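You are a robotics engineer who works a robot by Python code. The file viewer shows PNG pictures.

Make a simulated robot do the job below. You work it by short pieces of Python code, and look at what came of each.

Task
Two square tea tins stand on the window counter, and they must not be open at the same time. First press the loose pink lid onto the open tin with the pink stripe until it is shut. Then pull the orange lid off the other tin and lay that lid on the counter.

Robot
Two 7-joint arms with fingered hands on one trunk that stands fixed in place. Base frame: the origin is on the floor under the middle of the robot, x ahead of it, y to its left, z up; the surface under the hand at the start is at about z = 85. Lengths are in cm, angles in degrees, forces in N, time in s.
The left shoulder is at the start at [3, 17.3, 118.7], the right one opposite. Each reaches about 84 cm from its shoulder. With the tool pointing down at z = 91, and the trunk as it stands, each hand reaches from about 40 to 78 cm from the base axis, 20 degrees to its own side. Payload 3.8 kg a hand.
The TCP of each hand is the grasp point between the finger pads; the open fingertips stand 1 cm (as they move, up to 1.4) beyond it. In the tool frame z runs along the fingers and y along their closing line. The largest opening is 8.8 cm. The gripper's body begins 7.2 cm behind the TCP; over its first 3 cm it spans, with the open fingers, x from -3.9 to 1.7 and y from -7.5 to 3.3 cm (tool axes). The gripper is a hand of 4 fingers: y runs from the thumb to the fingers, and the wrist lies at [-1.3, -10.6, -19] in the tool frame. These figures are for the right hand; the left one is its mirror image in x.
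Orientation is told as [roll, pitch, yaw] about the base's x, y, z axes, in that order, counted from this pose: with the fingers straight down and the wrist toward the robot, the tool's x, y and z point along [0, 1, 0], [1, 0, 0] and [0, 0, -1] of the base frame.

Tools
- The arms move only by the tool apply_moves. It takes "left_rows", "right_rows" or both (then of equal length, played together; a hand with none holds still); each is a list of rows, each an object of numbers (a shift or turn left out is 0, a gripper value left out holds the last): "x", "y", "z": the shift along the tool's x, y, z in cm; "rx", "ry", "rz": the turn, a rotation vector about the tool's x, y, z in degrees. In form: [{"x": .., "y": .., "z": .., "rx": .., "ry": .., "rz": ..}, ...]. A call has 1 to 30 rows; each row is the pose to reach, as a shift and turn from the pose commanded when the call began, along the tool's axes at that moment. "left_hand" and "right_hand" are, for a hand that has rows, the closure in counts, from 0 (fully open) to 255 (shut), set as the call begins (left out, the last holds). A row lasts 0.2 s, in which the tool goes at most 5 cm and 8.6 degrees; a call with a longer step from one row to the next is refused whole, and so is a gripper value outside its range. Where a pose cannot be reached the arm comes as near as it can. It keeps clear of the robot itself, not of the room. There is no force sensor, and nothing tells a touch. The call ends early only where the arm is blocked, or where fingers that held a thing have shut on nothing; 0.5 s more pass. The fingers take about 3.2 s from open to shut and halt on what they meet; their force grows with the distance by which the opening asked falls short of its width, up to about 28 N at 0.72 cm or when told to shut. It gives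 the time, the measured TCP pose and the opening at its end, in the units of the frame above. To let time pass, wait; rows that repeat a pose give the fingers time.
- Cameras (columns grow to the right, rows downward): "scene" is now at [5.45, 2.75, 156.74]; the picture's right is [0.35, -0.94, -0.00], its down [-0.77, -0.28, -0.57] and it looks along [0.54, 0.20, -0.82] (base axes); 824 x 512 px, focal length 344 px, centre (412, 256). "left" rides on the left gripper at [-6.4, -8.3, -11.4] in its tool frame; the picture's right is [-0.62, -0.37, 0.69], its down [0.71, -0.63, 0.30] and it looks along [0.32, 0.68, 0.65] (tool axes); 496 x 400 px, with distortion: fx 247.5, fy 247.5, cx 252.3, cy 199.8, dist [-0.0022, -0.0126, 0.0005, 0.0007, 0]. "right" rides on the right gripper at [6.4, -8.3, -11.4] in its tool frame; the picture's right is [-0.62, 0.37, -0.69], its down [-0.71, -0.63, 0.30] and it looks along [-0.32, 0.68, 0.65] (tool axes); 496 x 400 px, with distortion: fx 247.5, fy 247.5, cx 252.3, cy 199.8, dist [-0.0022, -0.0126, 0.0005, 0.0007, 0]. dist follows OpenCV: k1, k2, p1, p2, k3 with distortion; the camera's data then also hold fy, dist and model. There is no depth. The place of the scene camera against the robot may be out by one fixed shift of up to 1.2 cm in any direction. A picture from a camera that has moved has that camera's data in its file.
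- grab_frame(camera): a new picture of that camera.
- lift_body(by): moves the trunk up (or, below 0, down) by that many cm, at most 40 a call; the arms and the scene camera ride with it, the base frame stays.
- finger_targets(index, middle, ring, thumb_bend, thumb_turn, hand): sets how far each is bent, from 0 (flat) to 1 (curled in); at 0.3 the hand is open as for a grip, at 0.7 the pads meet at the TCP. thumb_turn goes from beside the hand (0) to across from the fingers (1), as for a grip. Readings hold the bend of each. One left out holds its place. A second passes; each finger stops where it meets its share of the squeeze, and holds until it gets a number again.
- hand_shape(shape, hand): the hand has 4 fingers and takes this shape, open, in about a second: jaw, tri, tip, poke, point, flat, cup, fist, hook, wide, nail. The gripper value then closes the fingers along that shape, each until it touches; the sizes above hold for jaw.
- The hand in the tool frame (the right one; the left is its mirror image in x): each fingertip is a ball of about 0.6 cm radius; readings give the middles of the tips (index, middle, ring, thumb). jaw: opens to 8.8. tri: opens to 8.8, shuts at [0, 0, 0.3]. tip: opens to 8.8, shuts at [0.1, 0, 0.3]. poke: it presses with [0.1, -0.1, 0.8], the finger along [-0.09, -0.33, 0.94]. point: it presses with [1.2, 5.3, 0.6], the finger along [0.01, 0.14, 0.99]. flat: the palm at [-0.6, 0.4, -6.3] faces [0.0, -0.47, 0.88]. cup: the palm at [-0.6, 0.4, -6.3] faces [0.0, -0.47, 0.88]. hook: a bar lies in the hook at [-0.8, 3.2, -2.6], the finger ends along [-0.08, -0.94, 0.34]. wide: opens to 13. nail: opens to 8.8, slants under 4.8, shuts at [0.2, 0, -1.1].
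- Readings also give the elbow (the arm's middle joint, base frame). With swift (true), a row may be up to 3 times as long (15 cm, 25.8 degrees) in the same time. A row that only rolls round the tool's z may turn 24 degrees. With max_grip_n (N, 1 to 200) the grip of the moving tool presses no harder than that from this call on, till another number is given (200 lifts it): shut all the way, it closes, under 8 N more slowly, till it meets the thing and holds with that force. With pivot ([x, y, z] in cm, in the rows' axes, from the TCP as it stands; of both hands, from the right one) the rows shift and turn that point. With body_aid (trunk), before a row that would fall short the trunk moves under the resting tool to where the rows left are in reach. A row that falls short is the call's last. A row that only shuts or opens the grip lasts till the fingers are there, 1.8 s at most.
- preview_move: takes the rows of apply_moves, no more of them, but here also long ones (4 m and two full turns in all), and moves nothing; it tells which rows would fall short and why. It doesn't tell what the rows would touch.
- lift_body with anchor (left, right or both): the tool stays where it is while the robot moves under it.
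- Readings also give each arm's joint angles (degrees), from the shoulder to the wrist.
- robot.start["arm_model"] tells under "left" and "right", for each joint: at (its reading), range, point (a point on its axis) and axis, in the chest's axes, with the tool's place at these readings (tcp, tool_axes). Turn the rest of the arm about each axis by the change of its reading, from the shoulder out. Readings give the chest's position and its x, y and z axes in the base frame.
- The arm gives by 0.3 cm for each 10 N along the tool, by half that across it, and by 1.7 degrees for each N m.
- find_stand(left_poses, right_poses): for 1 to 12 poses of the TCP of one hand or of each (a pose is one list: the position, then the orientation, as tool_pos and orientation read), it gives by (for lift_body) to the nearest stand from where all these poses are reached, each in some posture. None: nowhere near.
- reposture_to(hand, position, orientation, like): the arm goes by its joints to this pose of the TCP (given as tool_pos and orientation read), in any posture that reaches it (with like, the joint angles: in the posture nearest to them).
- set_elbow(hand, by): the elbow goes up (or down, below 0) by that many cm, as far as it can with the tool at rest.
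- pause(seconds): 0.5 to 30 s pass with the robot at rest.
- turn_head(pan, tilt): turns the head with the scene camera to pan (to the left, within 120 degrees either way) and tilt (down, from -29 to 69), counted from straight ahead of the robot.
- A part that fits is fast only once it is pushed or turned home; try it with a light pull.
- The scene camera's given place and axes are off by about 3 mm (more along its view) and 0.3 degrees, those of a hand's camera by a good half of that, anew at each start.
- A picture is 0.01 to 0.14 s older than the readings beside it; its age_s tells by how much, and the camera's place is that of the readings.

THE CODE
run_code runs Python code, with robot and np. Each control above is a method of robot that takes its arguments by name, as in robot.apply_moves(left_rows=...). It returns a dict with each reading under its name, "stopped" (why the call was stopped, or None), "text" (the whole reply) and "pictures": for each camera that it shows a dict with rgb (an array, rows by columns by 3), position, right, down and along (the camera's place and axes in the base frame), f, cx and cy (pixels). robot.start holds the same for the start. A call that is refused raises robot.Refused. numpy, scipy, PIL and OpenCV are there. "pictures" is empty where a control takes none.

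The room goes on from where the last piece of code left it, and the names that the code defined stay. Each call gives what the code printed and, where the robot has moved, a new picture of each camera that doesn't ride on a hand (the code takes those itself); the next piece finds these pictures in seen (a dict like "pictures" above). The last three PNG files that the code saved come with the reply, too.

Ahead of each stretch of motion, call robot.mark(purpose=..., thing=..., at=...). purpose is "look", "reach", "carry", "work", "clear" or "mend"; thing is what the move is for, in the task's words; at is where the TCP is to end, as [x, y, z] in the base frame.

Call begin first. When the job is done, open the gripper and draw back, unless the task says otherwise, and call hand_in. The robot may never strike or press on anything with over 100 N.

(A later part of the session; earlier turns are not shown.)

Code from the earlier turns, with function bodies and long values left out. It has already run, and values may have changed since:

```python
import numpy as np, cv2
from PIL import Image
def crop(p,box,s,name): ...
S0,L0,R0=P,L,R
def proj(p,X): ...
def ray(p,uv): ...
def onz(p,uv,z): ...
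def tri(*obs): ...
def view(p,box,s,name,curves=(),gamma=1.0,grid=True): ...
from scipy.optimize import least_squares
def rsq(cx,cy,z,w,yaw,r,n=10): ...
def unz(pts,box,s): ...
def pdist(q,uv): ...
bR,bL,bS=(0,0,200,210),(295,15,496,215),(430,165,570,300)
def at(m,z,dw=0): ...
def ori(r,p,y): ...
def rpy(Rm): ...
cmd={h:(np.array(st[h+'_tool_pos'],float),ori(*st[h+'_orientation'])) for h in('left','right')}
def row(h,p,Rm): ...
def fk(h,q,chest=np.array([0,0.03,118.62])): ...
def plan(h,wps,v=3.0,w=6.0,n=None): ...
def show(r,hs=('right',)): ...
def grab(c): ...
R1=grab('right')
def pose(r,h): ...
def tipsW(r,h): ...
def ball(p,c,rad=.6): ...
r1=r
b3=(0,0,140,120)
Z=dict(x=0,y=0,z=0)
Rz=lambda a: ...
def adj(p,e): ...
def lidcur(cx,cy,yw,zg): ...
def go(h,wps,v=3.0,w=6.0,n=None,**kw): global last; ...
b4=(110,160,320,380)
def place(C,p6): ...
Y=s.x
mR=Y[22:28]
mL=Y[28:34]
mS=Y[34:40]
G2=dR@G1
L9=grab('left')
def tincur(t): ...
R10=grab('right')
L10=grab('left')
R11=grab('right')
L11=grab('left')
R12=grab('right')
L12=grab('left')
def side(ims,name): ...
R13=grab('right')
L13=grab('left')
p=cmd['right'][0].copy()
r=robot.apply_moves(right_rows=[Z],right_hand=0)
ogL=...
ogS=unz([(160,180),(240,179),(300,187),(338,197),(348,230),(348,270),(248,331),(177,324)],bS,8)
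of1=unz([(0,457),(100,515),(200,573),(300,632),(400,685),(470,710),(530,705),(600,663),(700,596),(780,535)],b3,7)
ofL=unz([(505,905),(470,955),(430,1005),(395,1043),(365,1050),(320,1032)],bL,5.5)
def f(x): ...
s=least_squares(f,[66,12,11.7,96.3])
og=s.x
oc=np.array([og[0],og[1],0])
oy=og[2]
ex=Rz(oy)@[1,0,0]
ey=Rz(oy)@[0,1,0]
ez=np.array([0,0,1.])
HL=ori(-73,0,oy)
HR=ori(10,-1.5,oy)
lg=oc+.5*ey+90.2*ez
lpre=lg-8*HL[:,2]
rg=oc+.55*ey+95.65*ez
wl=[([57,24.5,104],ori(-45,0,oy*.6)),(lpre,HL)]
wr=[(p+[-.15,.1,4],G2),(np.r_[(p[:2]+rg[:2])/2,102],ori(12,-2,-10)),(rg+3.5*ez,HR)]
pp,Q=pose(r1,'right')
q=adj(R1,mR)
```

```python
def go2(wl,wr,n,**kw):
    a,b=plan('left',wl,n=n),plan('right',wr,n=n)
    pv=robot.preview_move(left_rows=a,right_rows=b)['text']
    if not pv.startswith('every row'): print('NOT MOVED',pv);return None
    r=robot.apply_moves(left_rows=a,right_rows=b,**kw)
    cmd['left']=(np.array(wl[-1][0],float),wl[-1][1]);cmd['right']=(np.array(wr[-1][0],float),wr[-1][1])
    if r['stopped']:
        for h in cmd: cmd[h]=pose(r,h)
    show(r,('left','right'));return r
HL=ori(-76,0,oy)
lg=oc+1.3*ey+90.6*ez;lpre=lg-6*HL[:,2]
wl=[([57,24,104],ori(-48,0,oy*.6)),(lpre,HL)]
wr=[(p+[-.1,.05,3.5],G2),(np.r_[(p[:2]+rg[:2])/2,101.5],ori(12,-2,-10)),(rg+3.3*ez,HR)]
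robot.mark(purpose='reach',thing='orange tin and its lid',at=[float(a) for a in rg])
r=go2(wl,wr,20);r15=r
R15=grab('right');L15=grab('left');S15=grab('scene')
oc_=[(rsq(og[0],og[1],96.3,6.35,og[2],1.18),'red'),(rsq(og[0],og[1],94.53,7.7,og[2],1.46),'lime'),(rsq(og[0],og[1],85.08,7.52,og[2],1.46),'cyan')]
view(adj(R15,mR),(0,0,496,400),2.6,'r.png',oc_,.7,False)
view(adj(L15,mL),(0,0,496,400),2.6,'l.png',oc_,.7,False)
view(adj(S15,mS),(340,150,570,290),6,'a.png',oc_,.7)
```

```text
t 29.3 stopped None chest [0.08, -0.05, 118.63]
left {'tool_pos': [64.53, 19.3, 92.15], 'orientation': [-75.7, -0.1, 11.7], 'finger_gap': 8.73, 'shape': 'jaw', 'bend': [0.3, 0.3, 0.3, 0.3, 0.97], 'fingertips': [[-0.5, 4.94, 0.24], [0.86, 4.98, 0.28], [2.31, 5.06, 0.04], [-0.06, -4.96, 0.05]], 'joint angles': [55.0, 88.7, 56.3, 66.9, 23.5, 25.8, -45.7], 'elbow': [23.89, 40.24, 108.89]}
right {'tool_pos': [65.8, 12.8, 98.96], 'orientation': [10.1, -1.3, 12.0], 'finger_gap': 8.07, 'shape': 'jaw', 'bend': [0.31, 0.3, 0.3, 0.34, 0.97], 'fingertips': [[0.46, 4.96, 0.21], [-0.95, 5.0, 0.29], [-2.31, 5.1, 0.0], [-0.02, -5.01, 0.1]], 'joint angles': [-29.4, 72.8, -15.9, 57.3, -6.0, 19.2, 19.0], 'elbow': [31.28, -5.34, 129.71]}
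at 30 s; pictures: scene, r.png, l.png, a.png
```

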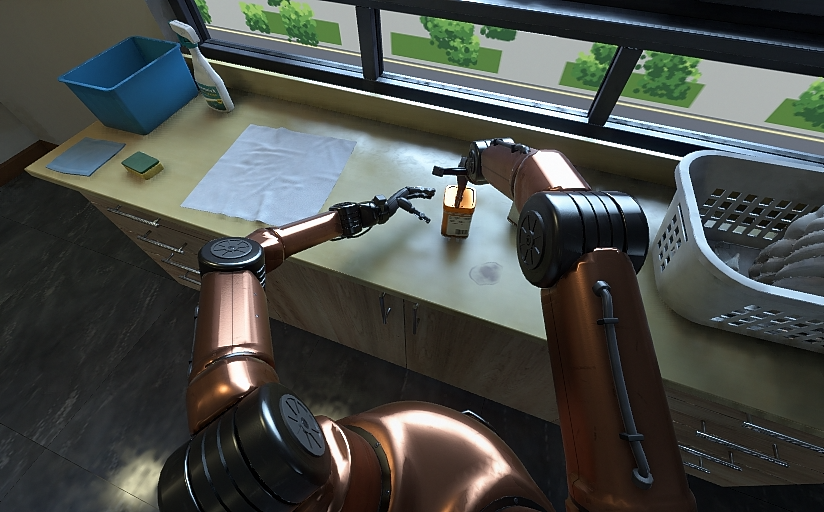

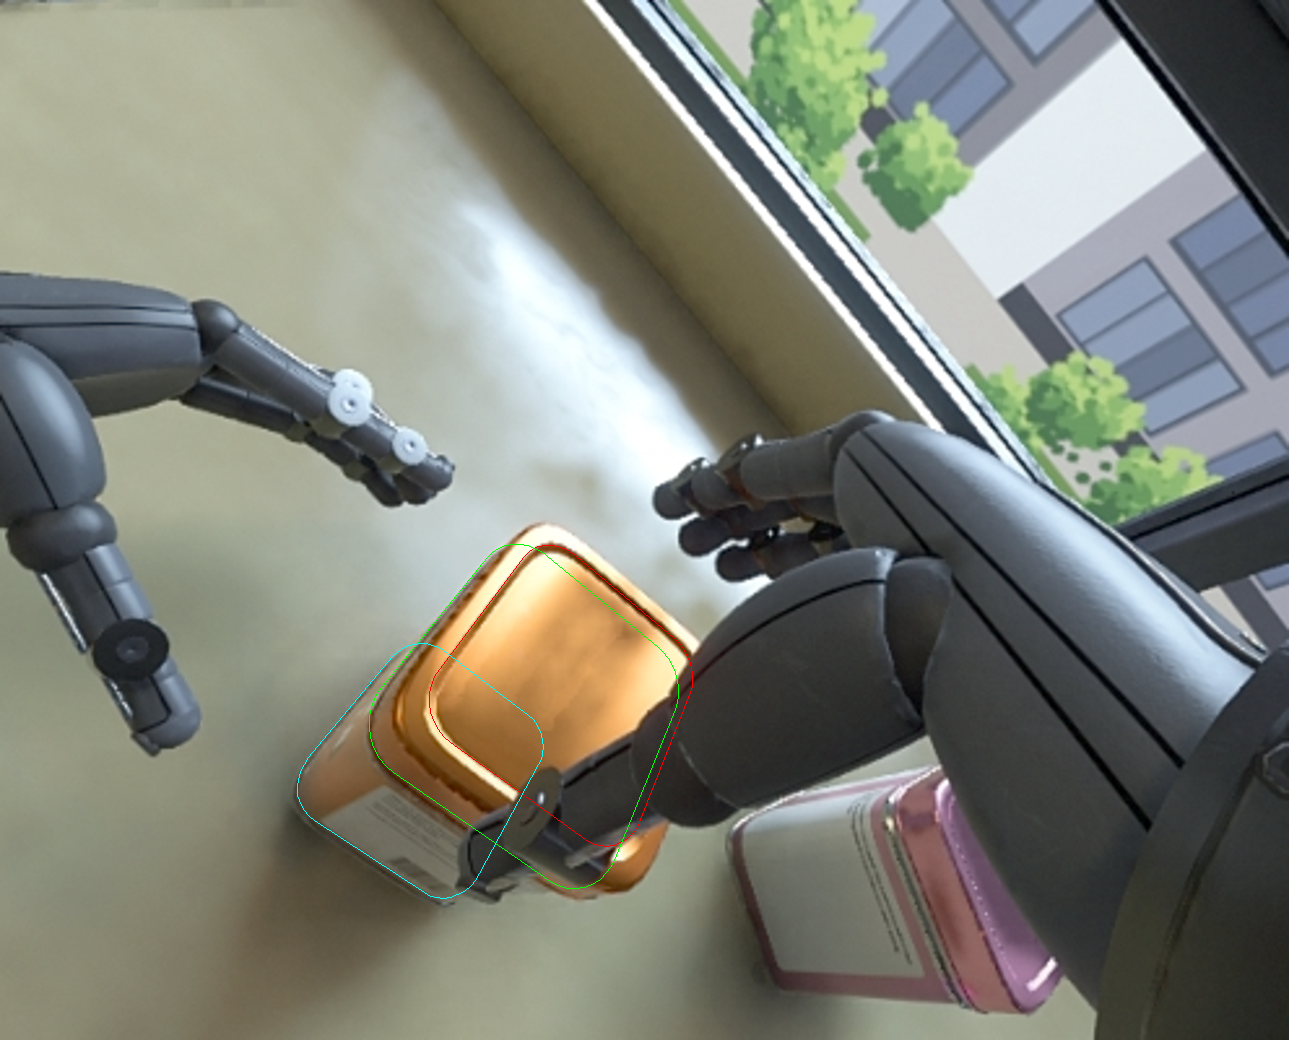

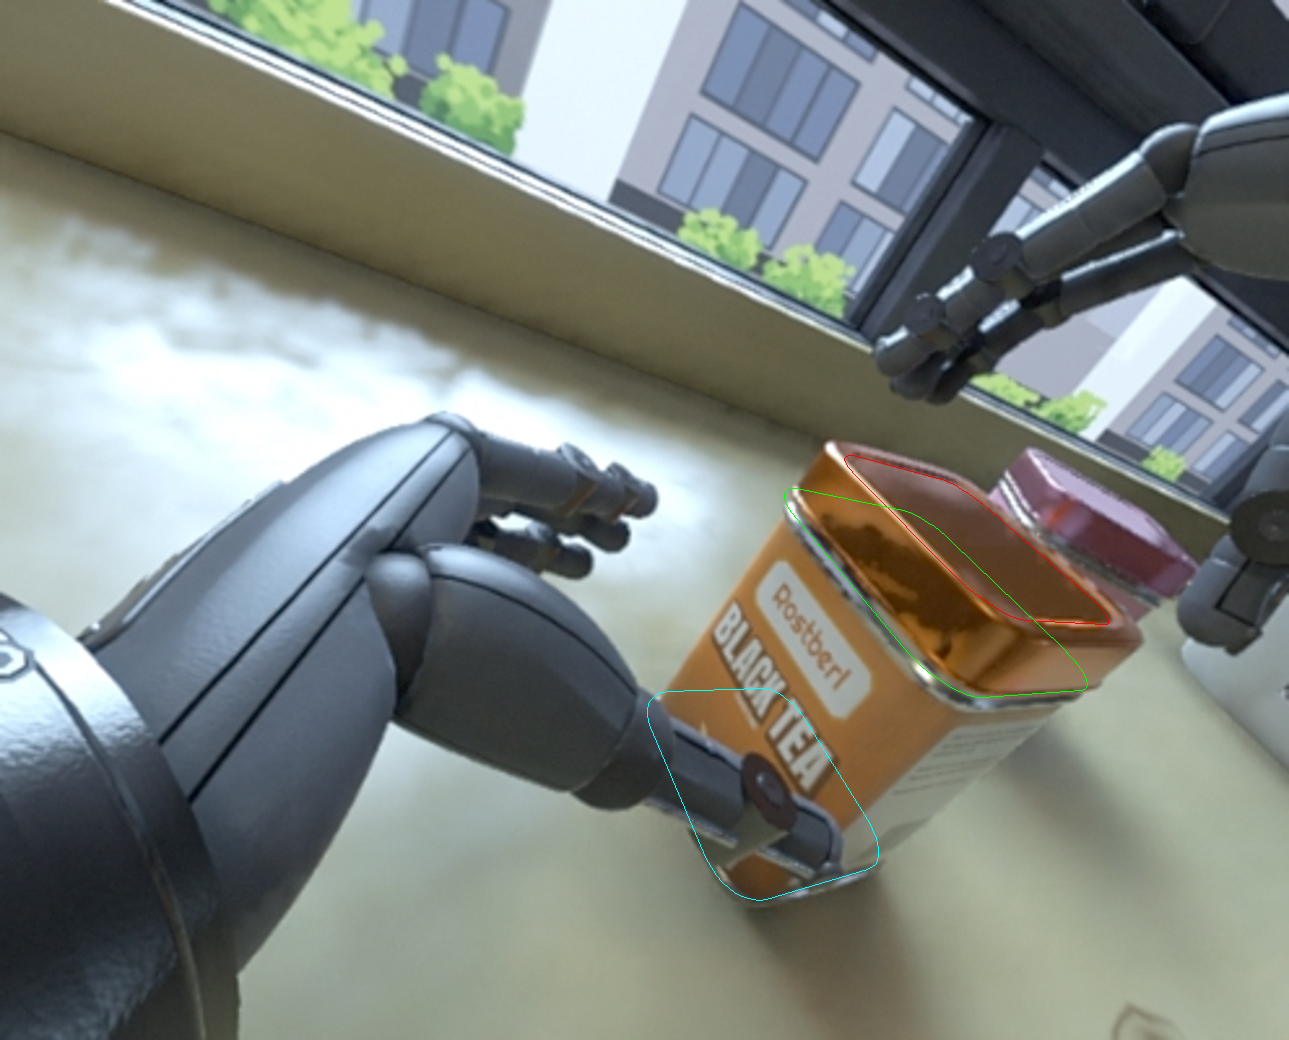

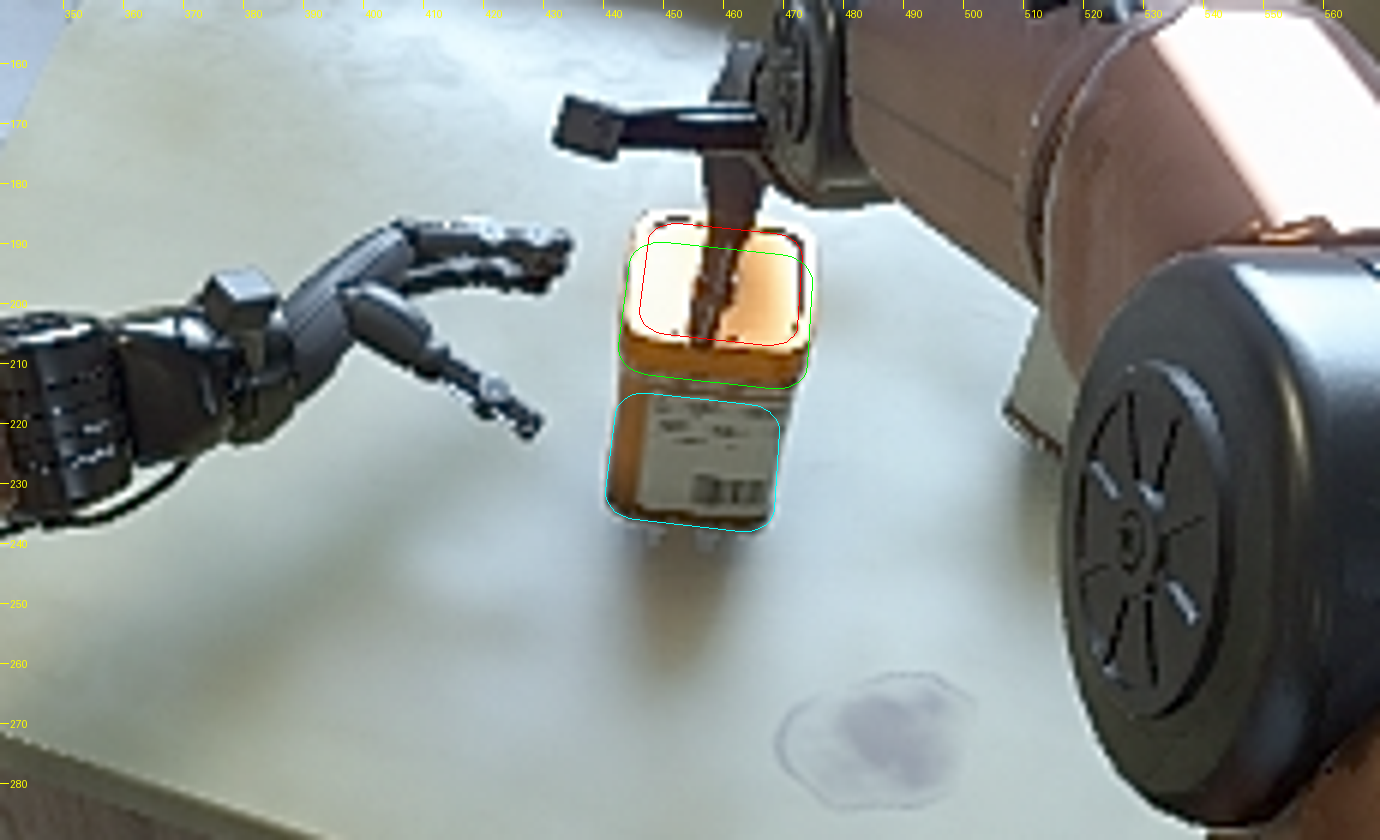

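```python
pp,Q=pose(r15,'left');q=adj(R15,mR)
def intool(uv,x0):
    uv=np.array(uv)/2.6-.5;o=Q.T@(q['position']-pp);d=Q.T@ray(q,uv);return o+d*(x0-o[0])/d[0]
for uv in[(178,748),(200,722),(190,690),(170,665),(152,615),(135,580),(115,545),(105,480),(90,415)]: print('thumb inner',intool(uv,0))
for uv in[(445,490),(415,487),(375,460),(330,432),(280,405),(220,372),(150,405)]: print('index inner',intool(uv,-.6))
view(q,(270,280,420,400),8,'r.png',[],.7)
view(adj(L15,mL),(295,160,470,290),8,'l.png',[],.7)
```

```text
thumb inner [ 0.   -5.42  0.65]
thumb inner [ 0.   -4.73  0.59]
thumb inner [ 0.   -4.34 -0.11]
thumb inner [ 0.   -4.19 -0.85]
thumb inner [ 0.   -3.6  -1.98]
thumb inner [ 0.   -3.26 -2.82]
thumb inner [-0.   -2.96 -3.71]
thumb inner [ 0.   -2.02 -5.01]
thumb inner [ 0.   -1.13 -6.41]
index inner [-0.6   4.66  0.73]
index inner [-0.6   3.87 -0.01]
index inner [-0.6   3.47 -1.44]
index inner [-0.6   2.99 -2.86]
index inner [-0.6   2.42 -4.22]
index inner [-0.6   1.8  -5.72]
index inner [-0.6  -0.2  -5.84]
at 30 s; pictures: r.png, l.png
```

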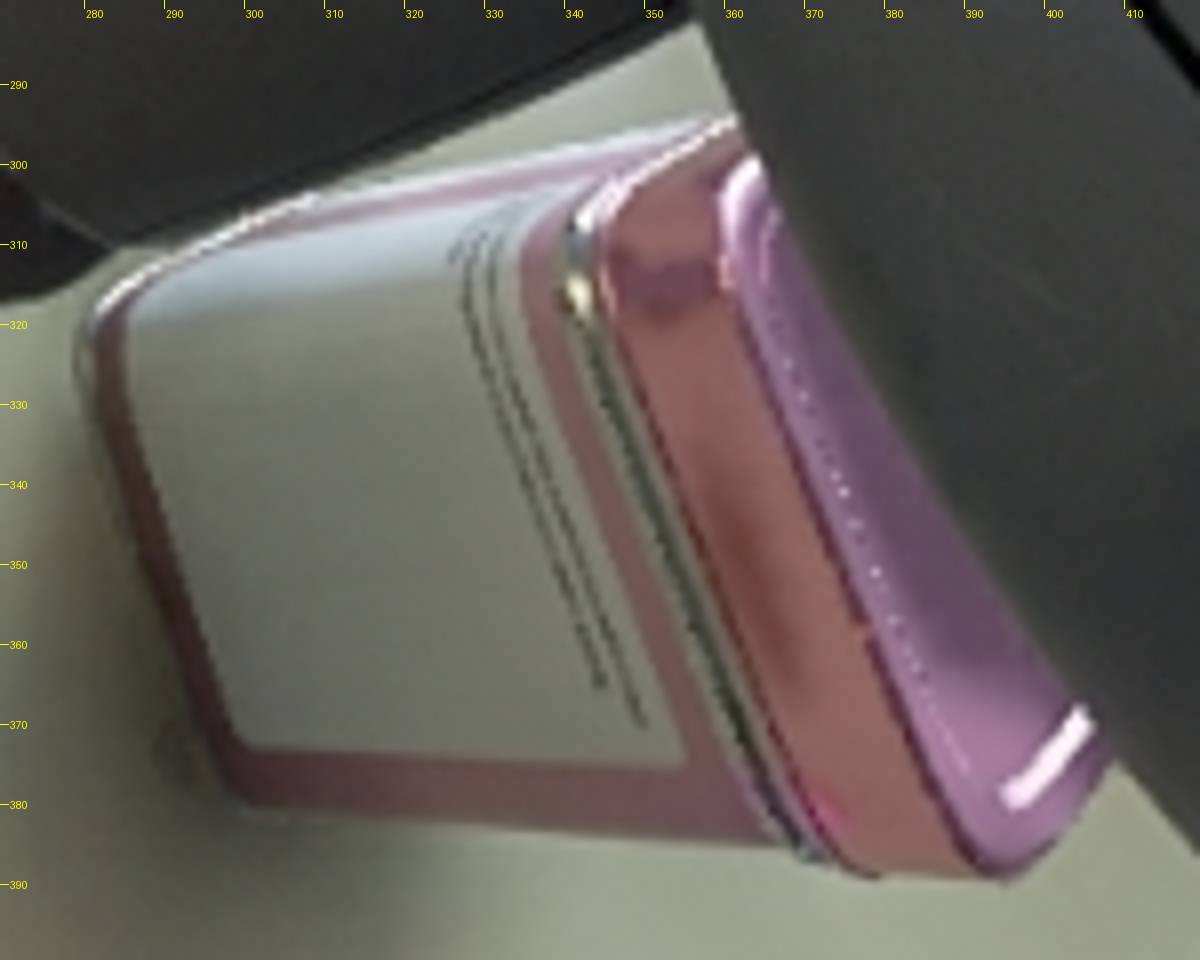

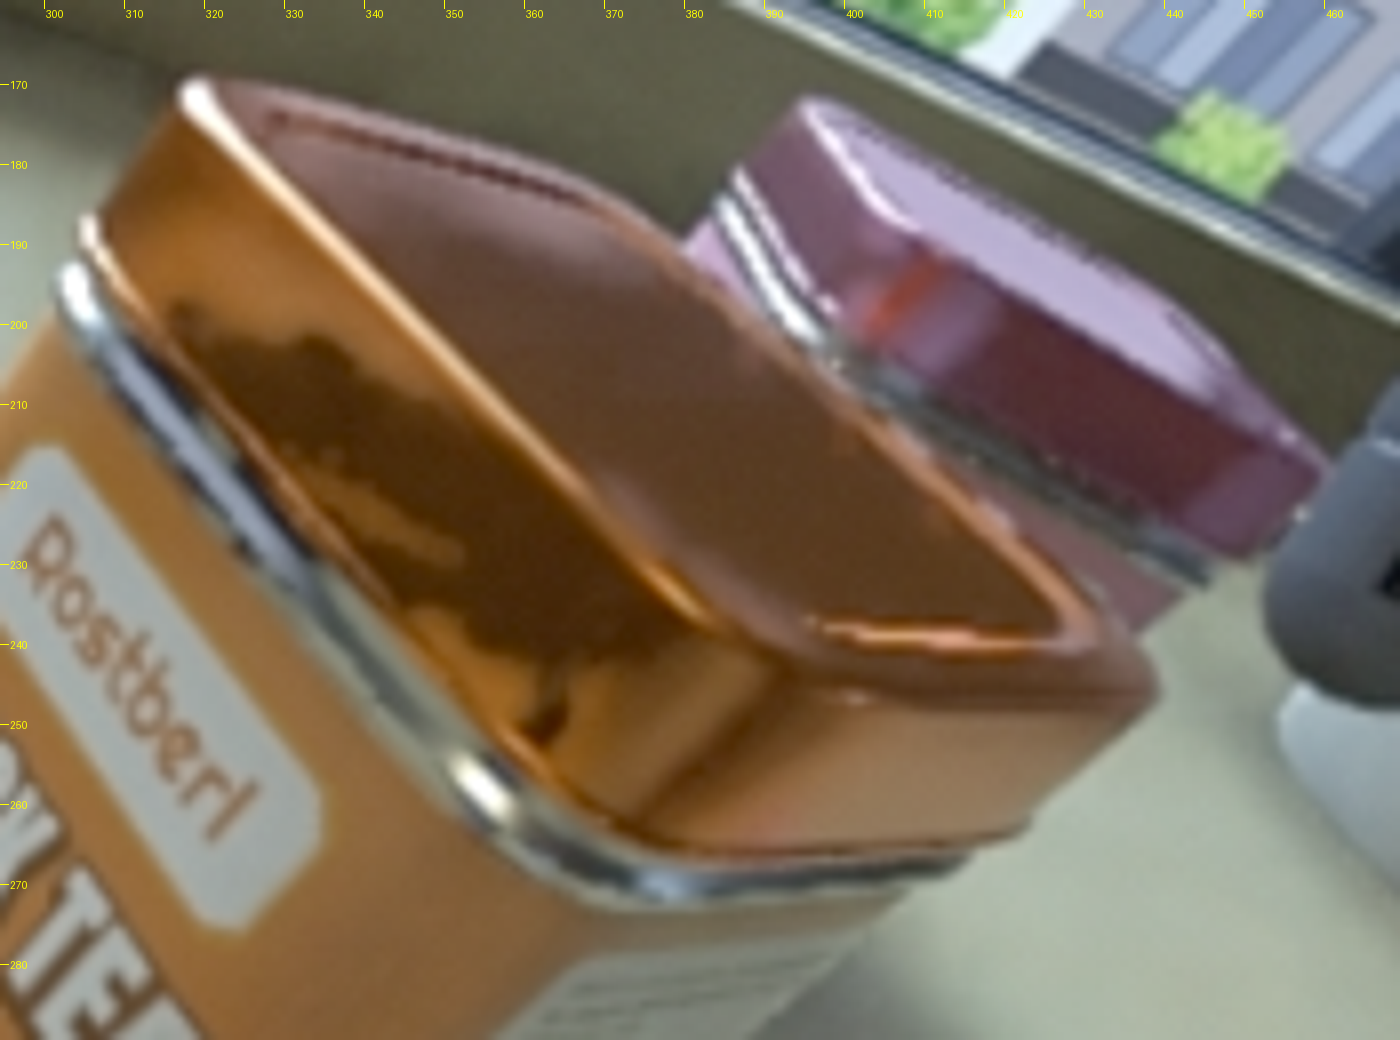

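```python
HL=ori(-78,0,oy)
lg=oc+1.55*ey+90.1*ez
rg=oc+.7*ey+95.8*ez-0.05*ex
robot.mark(purpose='reach',thing='orange tin and its lid',at=[float(a) for a in rg])
r=go2([(lg,HL)],[(rg,HR)],8);r16=r
R16=grab('right');L16=grab('left')
robot.mark(purpose='reach',thing='orange tin',at=[float(a) for a in lg])
r=robot.apply_moves(left_rows=[Z],left_hand=255,max_grip_n=28);show(r,('left','right'));r17=r
R17=grab('right');L17=grab('left')
side([view(adj(q,mR),(40,130,320,380),2.8,None,oc_,.7,False) for q in(R16,R17)],'r.png')
side([view(adj(q,mL),(150,60,496,380),2.3,None,oc_,.7,False) for q in(L16,L17)],'l.png')
```

```text
t 32.2 stopped None chest [0.08, -0.06, 118.63]
left {'tool_pos': [65.7, 13.87, 90.05], 'orientation': [-78.3, -0.3, 12.0], 'finger_gap': 8.73, 'shape': 'jaw', 'bend': [0.3, 0.3, 0.3, 0.3, 0.97], 'fingertips': [[-0.5, 4.94, 0.24], [0.86, 4.98, 0.28], [2.31, 5.06, 0.04], [-0.06, -4.96, 0.05]], 'joint angles': [51.4, 96.4, 59.5, 64.1, 23.7, 22.9, -49.9], 'elbow': [25.25, 37.24, 105.54]}
right {'tool_pos': [65.85, 12.96, 95.85], 'orientation': [10.1, -1.3, 11.9], 'finger_gap': 8.07, 'shape': 'jaw', 'bend': [0.31, 0.3, 0.3, 0.34, 0.97], 'fingertips': [[0.46, 4.96, 0.21], [-0.95, 5.0, 0.29], [-2.31, 5.1, 0.0], [-0.02, -5.01, 0.1]], 'joint angles': [-28.6, 76.3, -16.0, 56.5, -5.9, 16.5, 19.3], 'elbow': [31.5, -5.46, 127.51]}
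t 34.1 stopped None chest [0.07, -0.07, 118.63]
left {'tool_pos': [65.66, 13.86, 90.07], 'orientation': [-78.1, -0.2, 11.9], 'finger_gap': 6.9, 'shape': 'jaw', 'bend': [0.39, 0.39, 0.41, 0.42, 0.98], 'fingertips': [[-0.42, 3.89, 0.34], [0.96, 4.03, 0.34], [2.34, 3.76, 0.07], [-0.05, -3.95, 0.24]], 'joint angles': [51.5, 96.4, 59.6, 64.1, 23.6, 22.9, -50.0], 'elbow': [25.25, 37.24, 105.54]}
right {'tool_pos': [65.82, 12.97, 95.86], 'orientation': [10.1, -1.3, 11.9], 'finger_gap': 8.07, 'shape': 'jaw', 'bend': [0.31, 0.3, 0.3, 0.34, 0.97], 'fingertips': [[0.46, 4.96, 0.21], [-0.95, 5.0, 0.29], [-2.31, 5.1, 0.0], [-0.02, -5.01, 0.1]], 'joint angles': [-28.6, 76.2, -16.0, 56.6, -5.9, 16.5, 19.3], 'elbow': [31.5, -5.46, 127.51]}
at 34 s; pictures: scene, r.png, l.png
```

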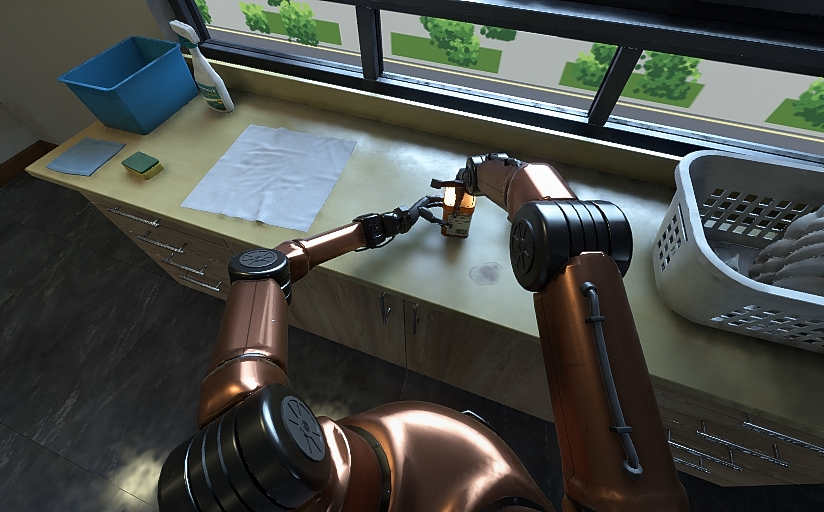

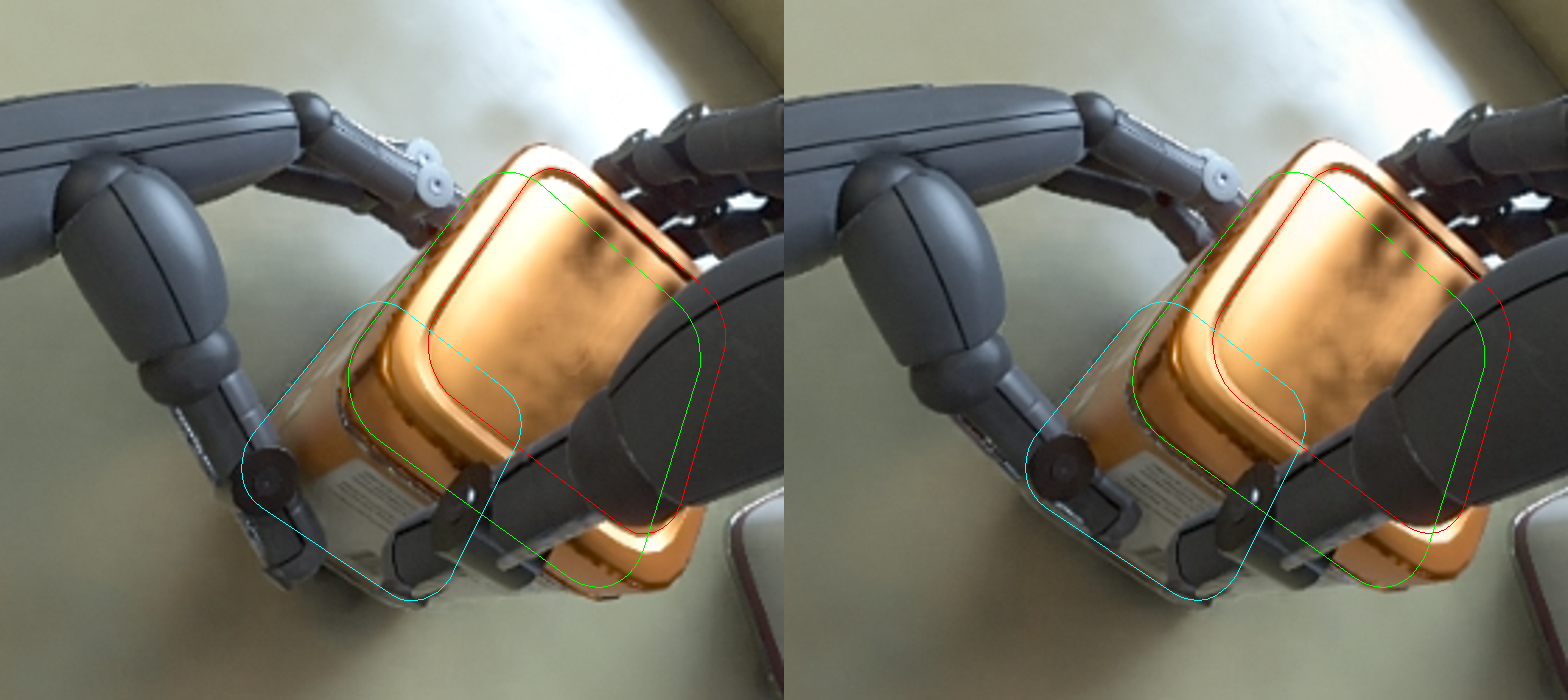

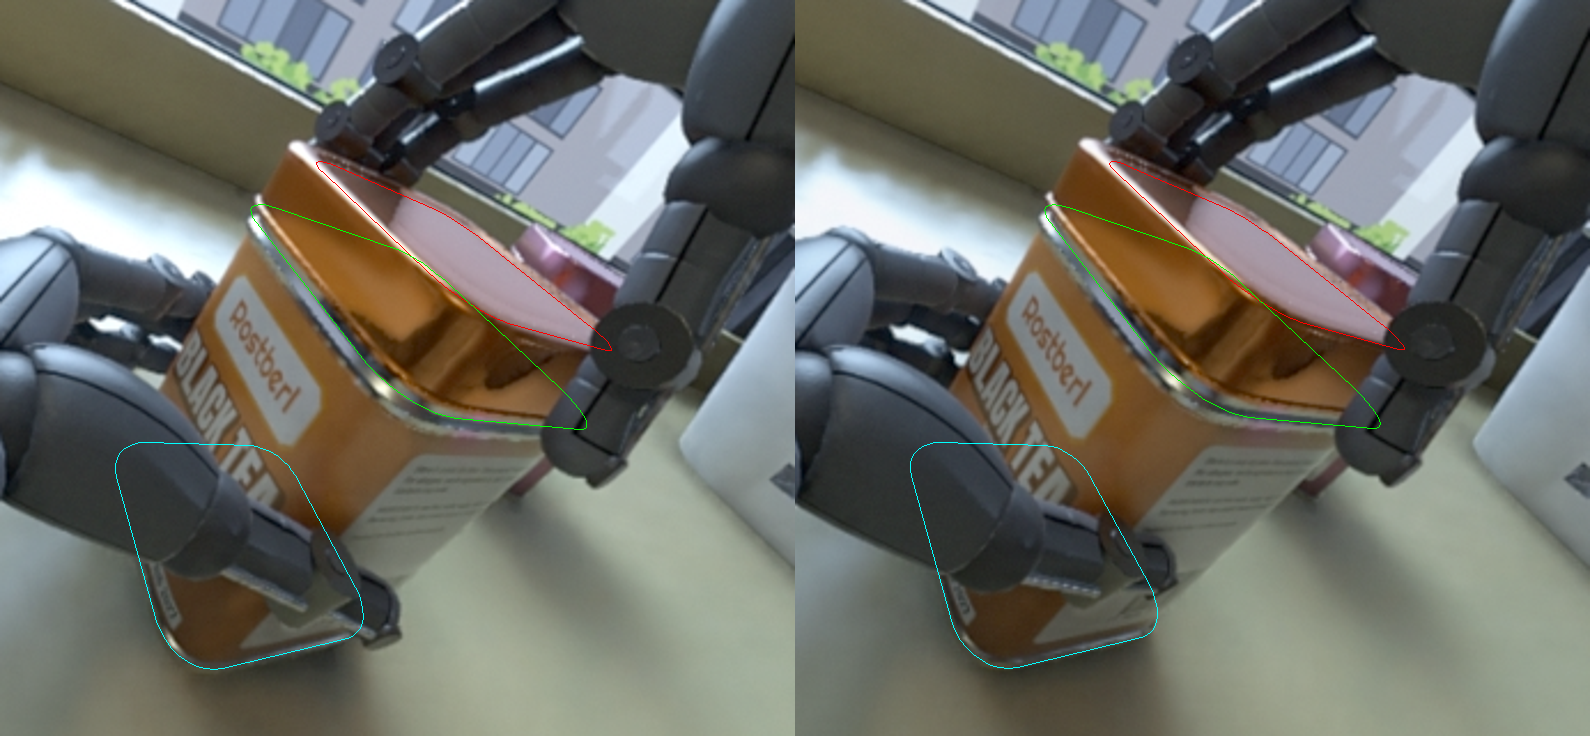

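```python
rg=rg+.1*ez
robot.mark(purpose='reach',thing='orange lid',at=[float(a) for a in rg])
r=go('right',[(rg,HR)],n=5,right_hand=255,max_grip_n=28);show(r,('left',));r18=r
R18=grab('right');L18=grab('left');print(tipsW(r,'right'))
q=adj(L18,mL)
view(q,(250,90,480,300),5,'l.png',[(ball(q,c),'yellow') for c in tipsW(r,'right')],.7)
view(adj(R18,mR),b4,4.5,'r.png',[],.7)
```

```text
t 37.0 stopped None chest [0.11, -0.06, 118.63]
right {'tool_pos': [65.7, 12.95, 95.84], 'orientation': [10.1, -1.5, 11.8], 'finger_gap': 7.48, 'shape': 'jaw', 'bend': [0.35, 0.34, 0.34, 0.38, 0.98], 'fingertips': [[0.41, 4.49, 0.27], [-1.06, 4.46, 0.39], [-2.29, 4.58, 0.01], [0.02, -4.37, 0.3]], 'joint angles': [-28.7, 76.0, -16.0, 57.1, -6.0, 16.2, 19.2], 'elbow': [31.48, -5.08, 127.95]}
t 37.0 stopped None chest [0.11, -0.06, 118.63]
left {'tool_pos': [65.67, 13.85, 90.05], 'orientation': [-78.3, -0.1, 12.0], 'finger_gap': 6.86, 'shape': 'jaw', 'bend': [0.4, 0.4, 0.41, 0.42, 0.99], 'fingertips': [[-0.42, 3.89, 0.34], [0.91, 3.91, 0.31], [2.34, 3.76, 0.07], [-0.01, -4.03, 0.27]], 'joint angles': [51.4, 96.4, 59.5, 64.1, 23.6, 23.0, -49.9], 'elbow': [25.25, 37.24, 105.54]}
[[70.01 14.31 95.76]
 [70.28 12.91 95.39]
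 [70.65 11.68 95.55]
 [61.42 12.13 95.43]]
at 37 s; pictures: scene, l.png, r.png
```

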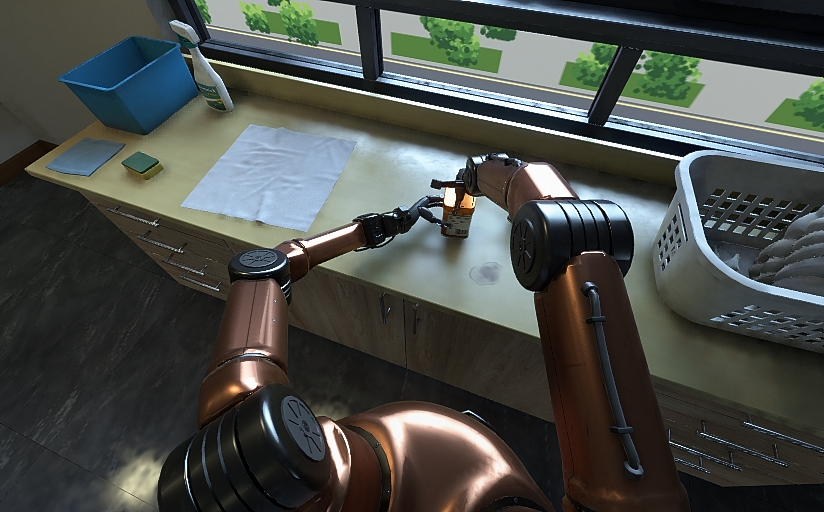

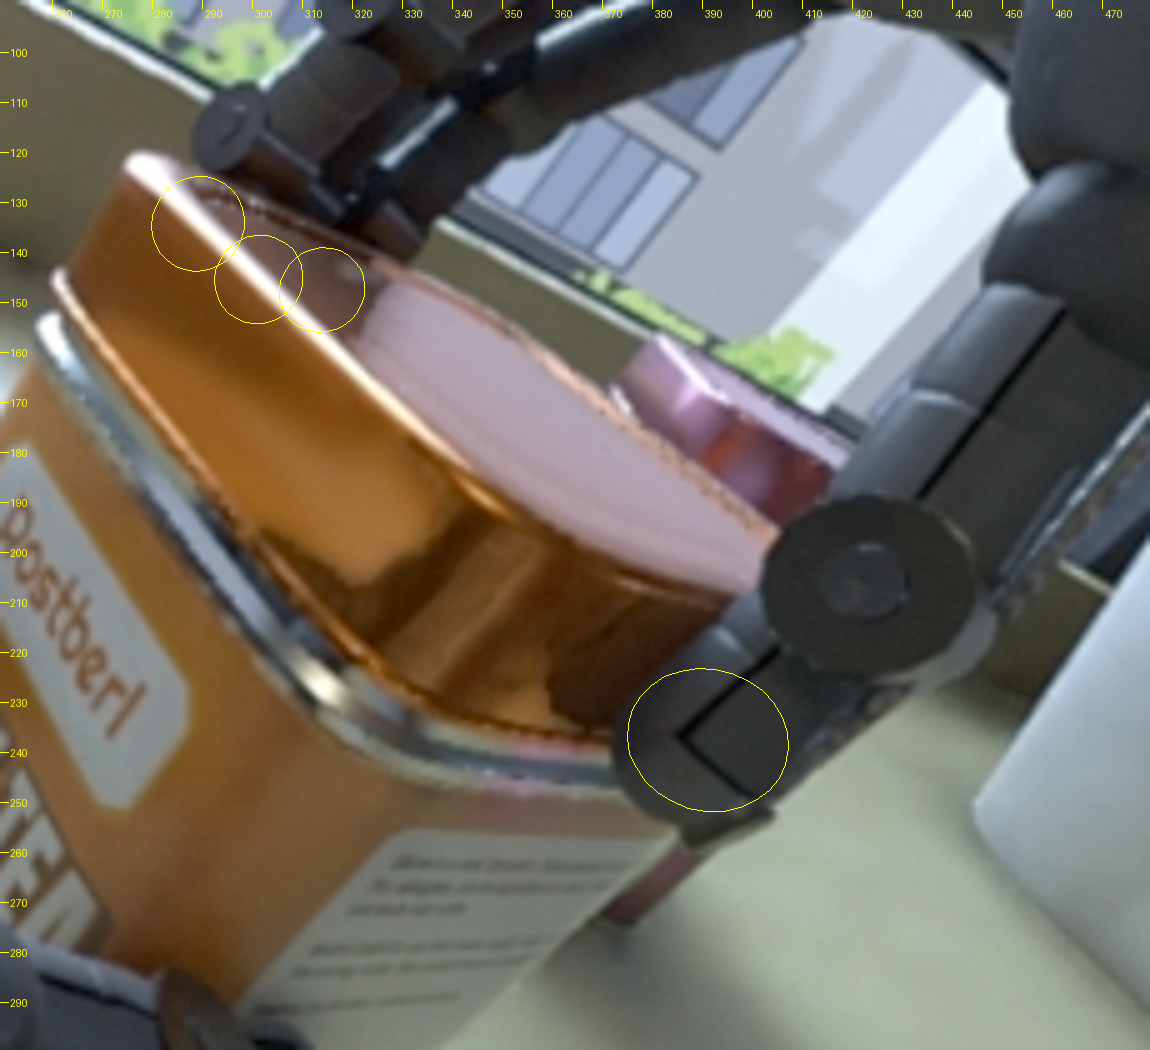

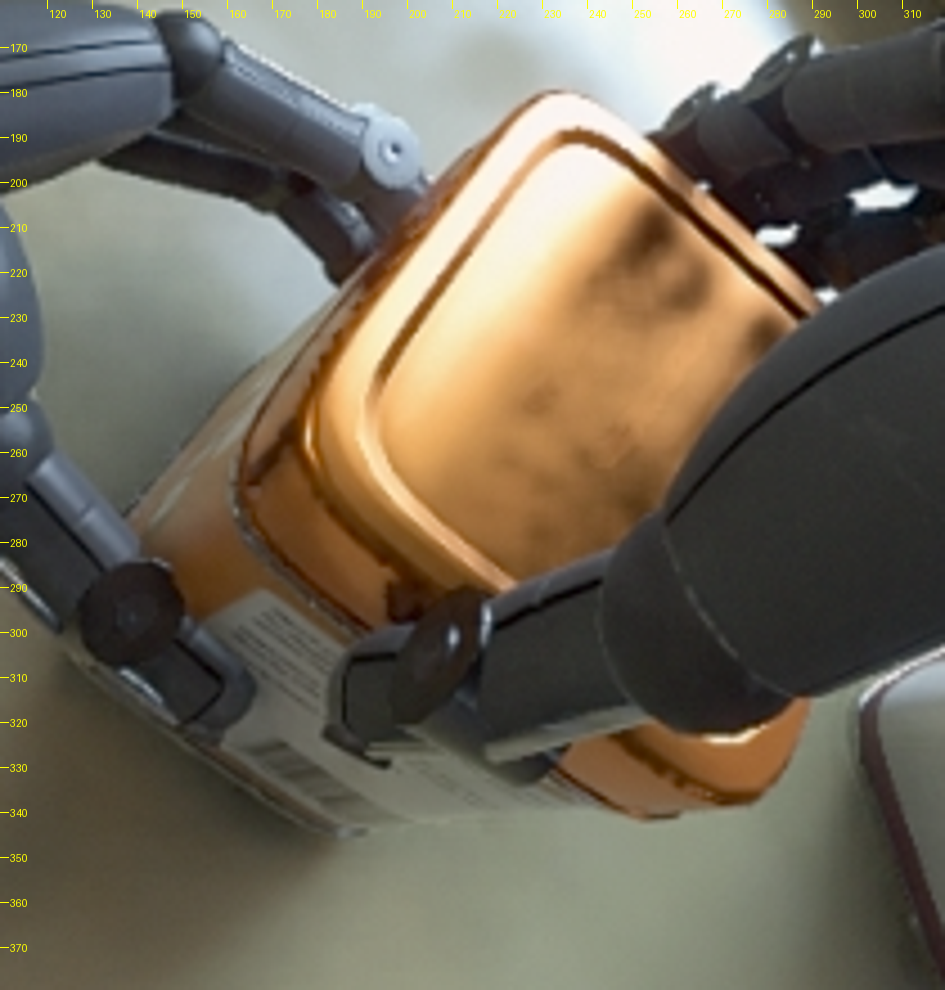

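```python
robot.mark(purpose='work',thing='orange lid',at=[float(a) for a in rg+3.2*ez])
r=go2([(lg-.12*ez,HL)],[(rg+3.2*ez,HR)],12);r19=r
R19=grab('right');L19=grab('left')
view(L19,(130,20,496,380),3,'l.png',[],.7)
view(R19,b4,4.5,'r.png',[],.7)
```

```text
t 39.8 stopped None chest [0.06, -0.07, 118.63]
left {'tool_pos': [65.68, 13.88, 90.06], 'orientation': [-78.1, -0.5, 11.9], 'finger_gap': 6.84, 'shape': 'jaw', 'bend': [0.4, 0.4, 0.41, 0.44, 0.98], 'fingertips': [[-0.42, 3.89, 0.34], [0.92, 3.96, 0.34], [2.34, 3.76, 0.07], [-0.15, -3.99, 0.27]], 'joint angles': [51.4, 96.6, 59.6, 63.9, 23.6, 22.9, -50.1], 'elbow': [25.19, 36.97, 105.44]}
right {'tool_pos': [65.73, 12.96, 99.17], 'orientation': [10.1, -1.5, 11.7], 'finger_gap': 7.6, 'shape': 'jaw', 'bend': [0.35, 0.34, 0.34, 0.41, 0.98], 'fingertips': [[0.49, 4.44, 0.26], [-0.92, 4.54, 0.35], [-2.26, 4.48, -0.04], [-0.06, -4.27, 0.2]], 'joint angles': [-29.8, 72.6, -16.1, 57.5, -5.9, 19.4, 19.2], 'elbow': [31.27, -5.2, 129.86]}
at 40 s; pictures: scene, l.png, r.png
```

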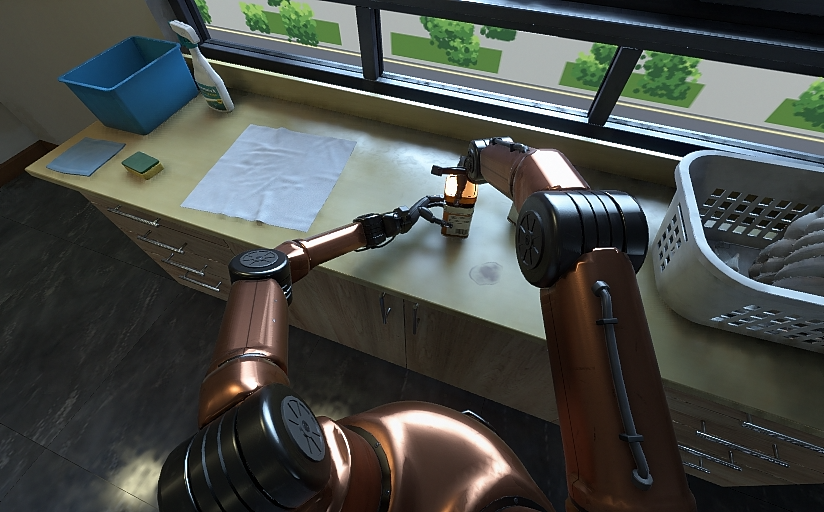

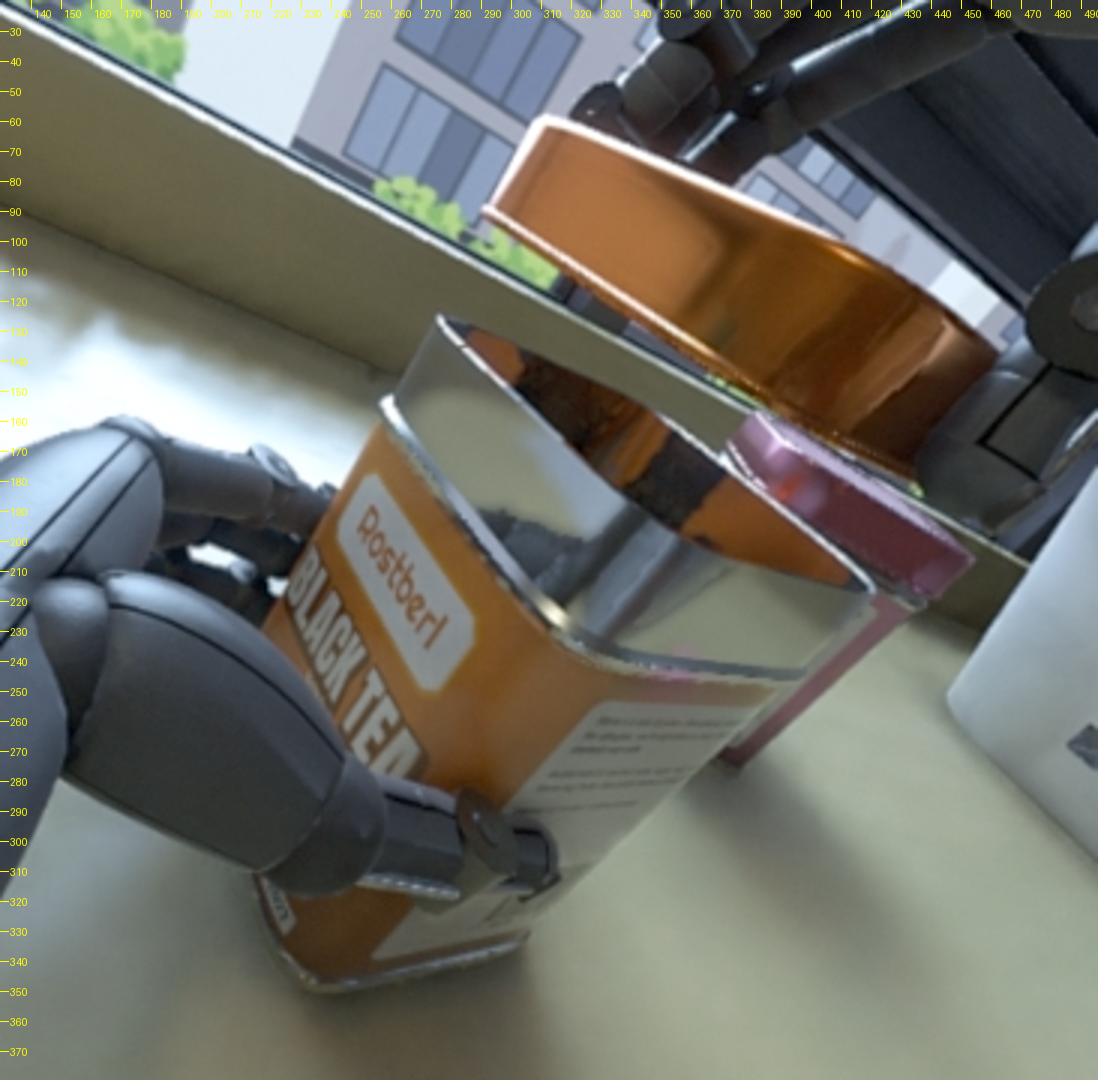

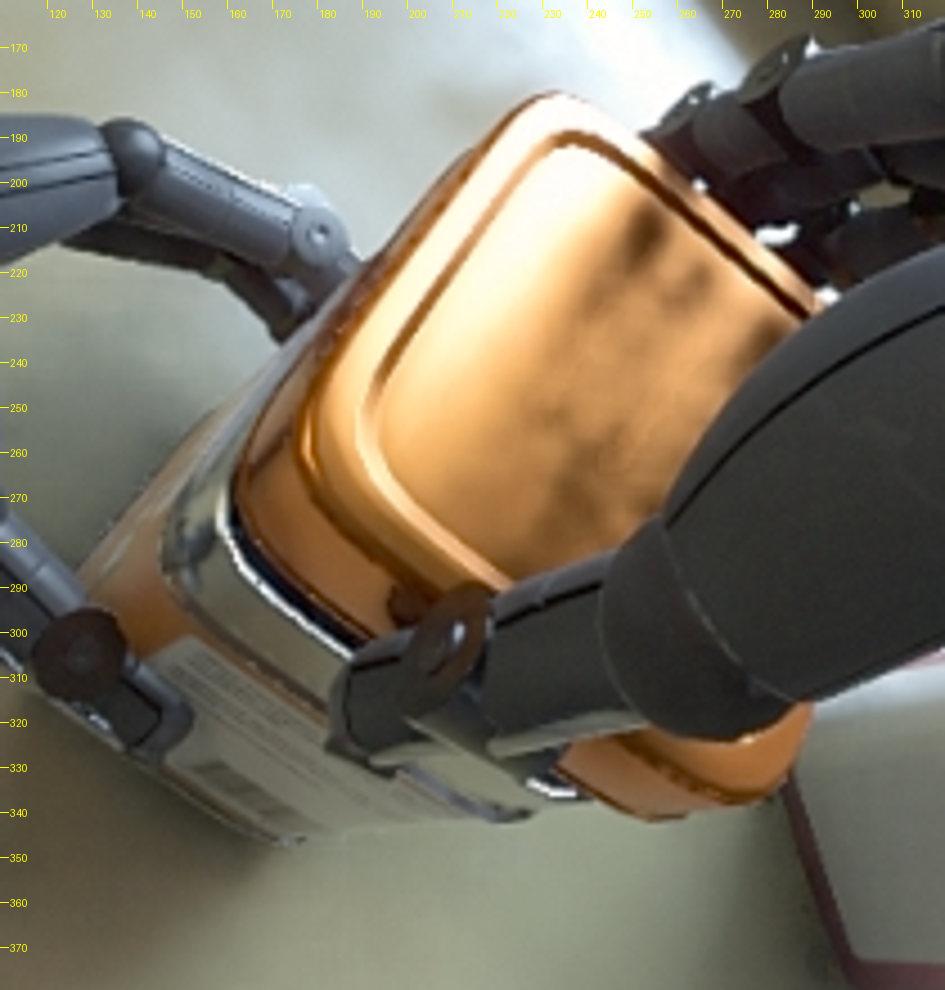

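```python
dp=np.array([58.5,-6.8,86.1])
wr=[([62.0,3.0,99.6],HR),([58.7,-6.2,91],HR),(dp,HR)]
lback=lg-6*HL[:,2];lend=lg-12*HL[:,2]+[-2,0,4]
n=20
a=[Z]*6+plan('left',[(lback,HL),(lend,HL)],n=n-6);b=plan('right',wr,n=n)
pv=robot.preview_move(left_rows=a,right_rows=b)['text'];print(pv)
if pv.startswith('every row'):
    robot.mark(purpose='carry',thing='orange lid',at=[float(v) for v in dp])
    r=robot.apply_moves(left_rows=a,right_rows=b,left_hand=0);show(r,('left','right'))
    cmd['left']=(lend,HL);cmd['right']=(dp,HR)
    if r['stopped']:
        for h in cmd: cmd[h]=pose(r,h)
    r20=r;print(tipsW(r,'right'))
    R20=grab('right');L20=grab('left')
    view(L20,(250,130,496,400),4,'l.png',[],.7)
    c=dp-.7*ey
    view(adj(R20,mR),b4,4.5,'r.png',lidcur(c[0],c[1],oy,86.72),.7)
```

```text
every row is in reach
left fingertips at the last pose, as now bent (base frame): [[65.1, 25.8, 97.2], [65.2, 26.1, 95.8], [64.9, 26.6, 94.5], [57.4, 24.2, 96.8]]
right fingertips at the last pose, as now bent (base frame): [[62.7, -5.4, 86.0], [63.0, -6.8, 85.8], [63.3, -8.2, 85.9], [54.1, -7.7, 85.8]]
t 48.5 stopped None chest [0.07, -0.07, 118.63]
left {'tool_pos': [61.18, 25.39, 96.74], 'orientation': [-78.1, -0.2, 12.1], 'finger_gap': 8.2, 'shape': 'jaw', 'bend': [0.3, 0.3, 0.3, 0.36, 0.97], 'fingertips': [[-0.51, 5.0, 0.18], [0.9, 5.01, 0.31], [2.25, 5.03, 0.07], [0.01, -4.99, 0.07]], 'joint angles': [63.6, 80.8, 57.2, 74.5, 24.3, 30.3, -42.5], 'elbow': [20.07, 44.17, 112.8]}
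right {'tool_pos': [58.28, -6.95, 86.25], 'orientation': [10.1, -1.5, 11.7], 'finger_gap': 7.67, 'shape': 'jaw', 'bend': [0.35, 0.34, 0.34, 0.41, 0.98], 'fingertips': [[0.54, 4.56, 0.25], [-0.91, 4.6, 0.39], [-2.23, 4.59, 0.09], [-0.04, -4.37, 0.26]], 'joint angles': [-2.9, 63.6, -6.3, 93.3, -16.5, -12.8, 4.2], 'elbow': [33.22, -19.95, 129.72]}
[[62.63 -5.46 86.22]
 [62.96 -6.82 85.83]
 [63.23 -8.15 85.89]
 [54.01 -7.83 85.87]]
at 49 s; pictures: scene, l.png, r.png
```

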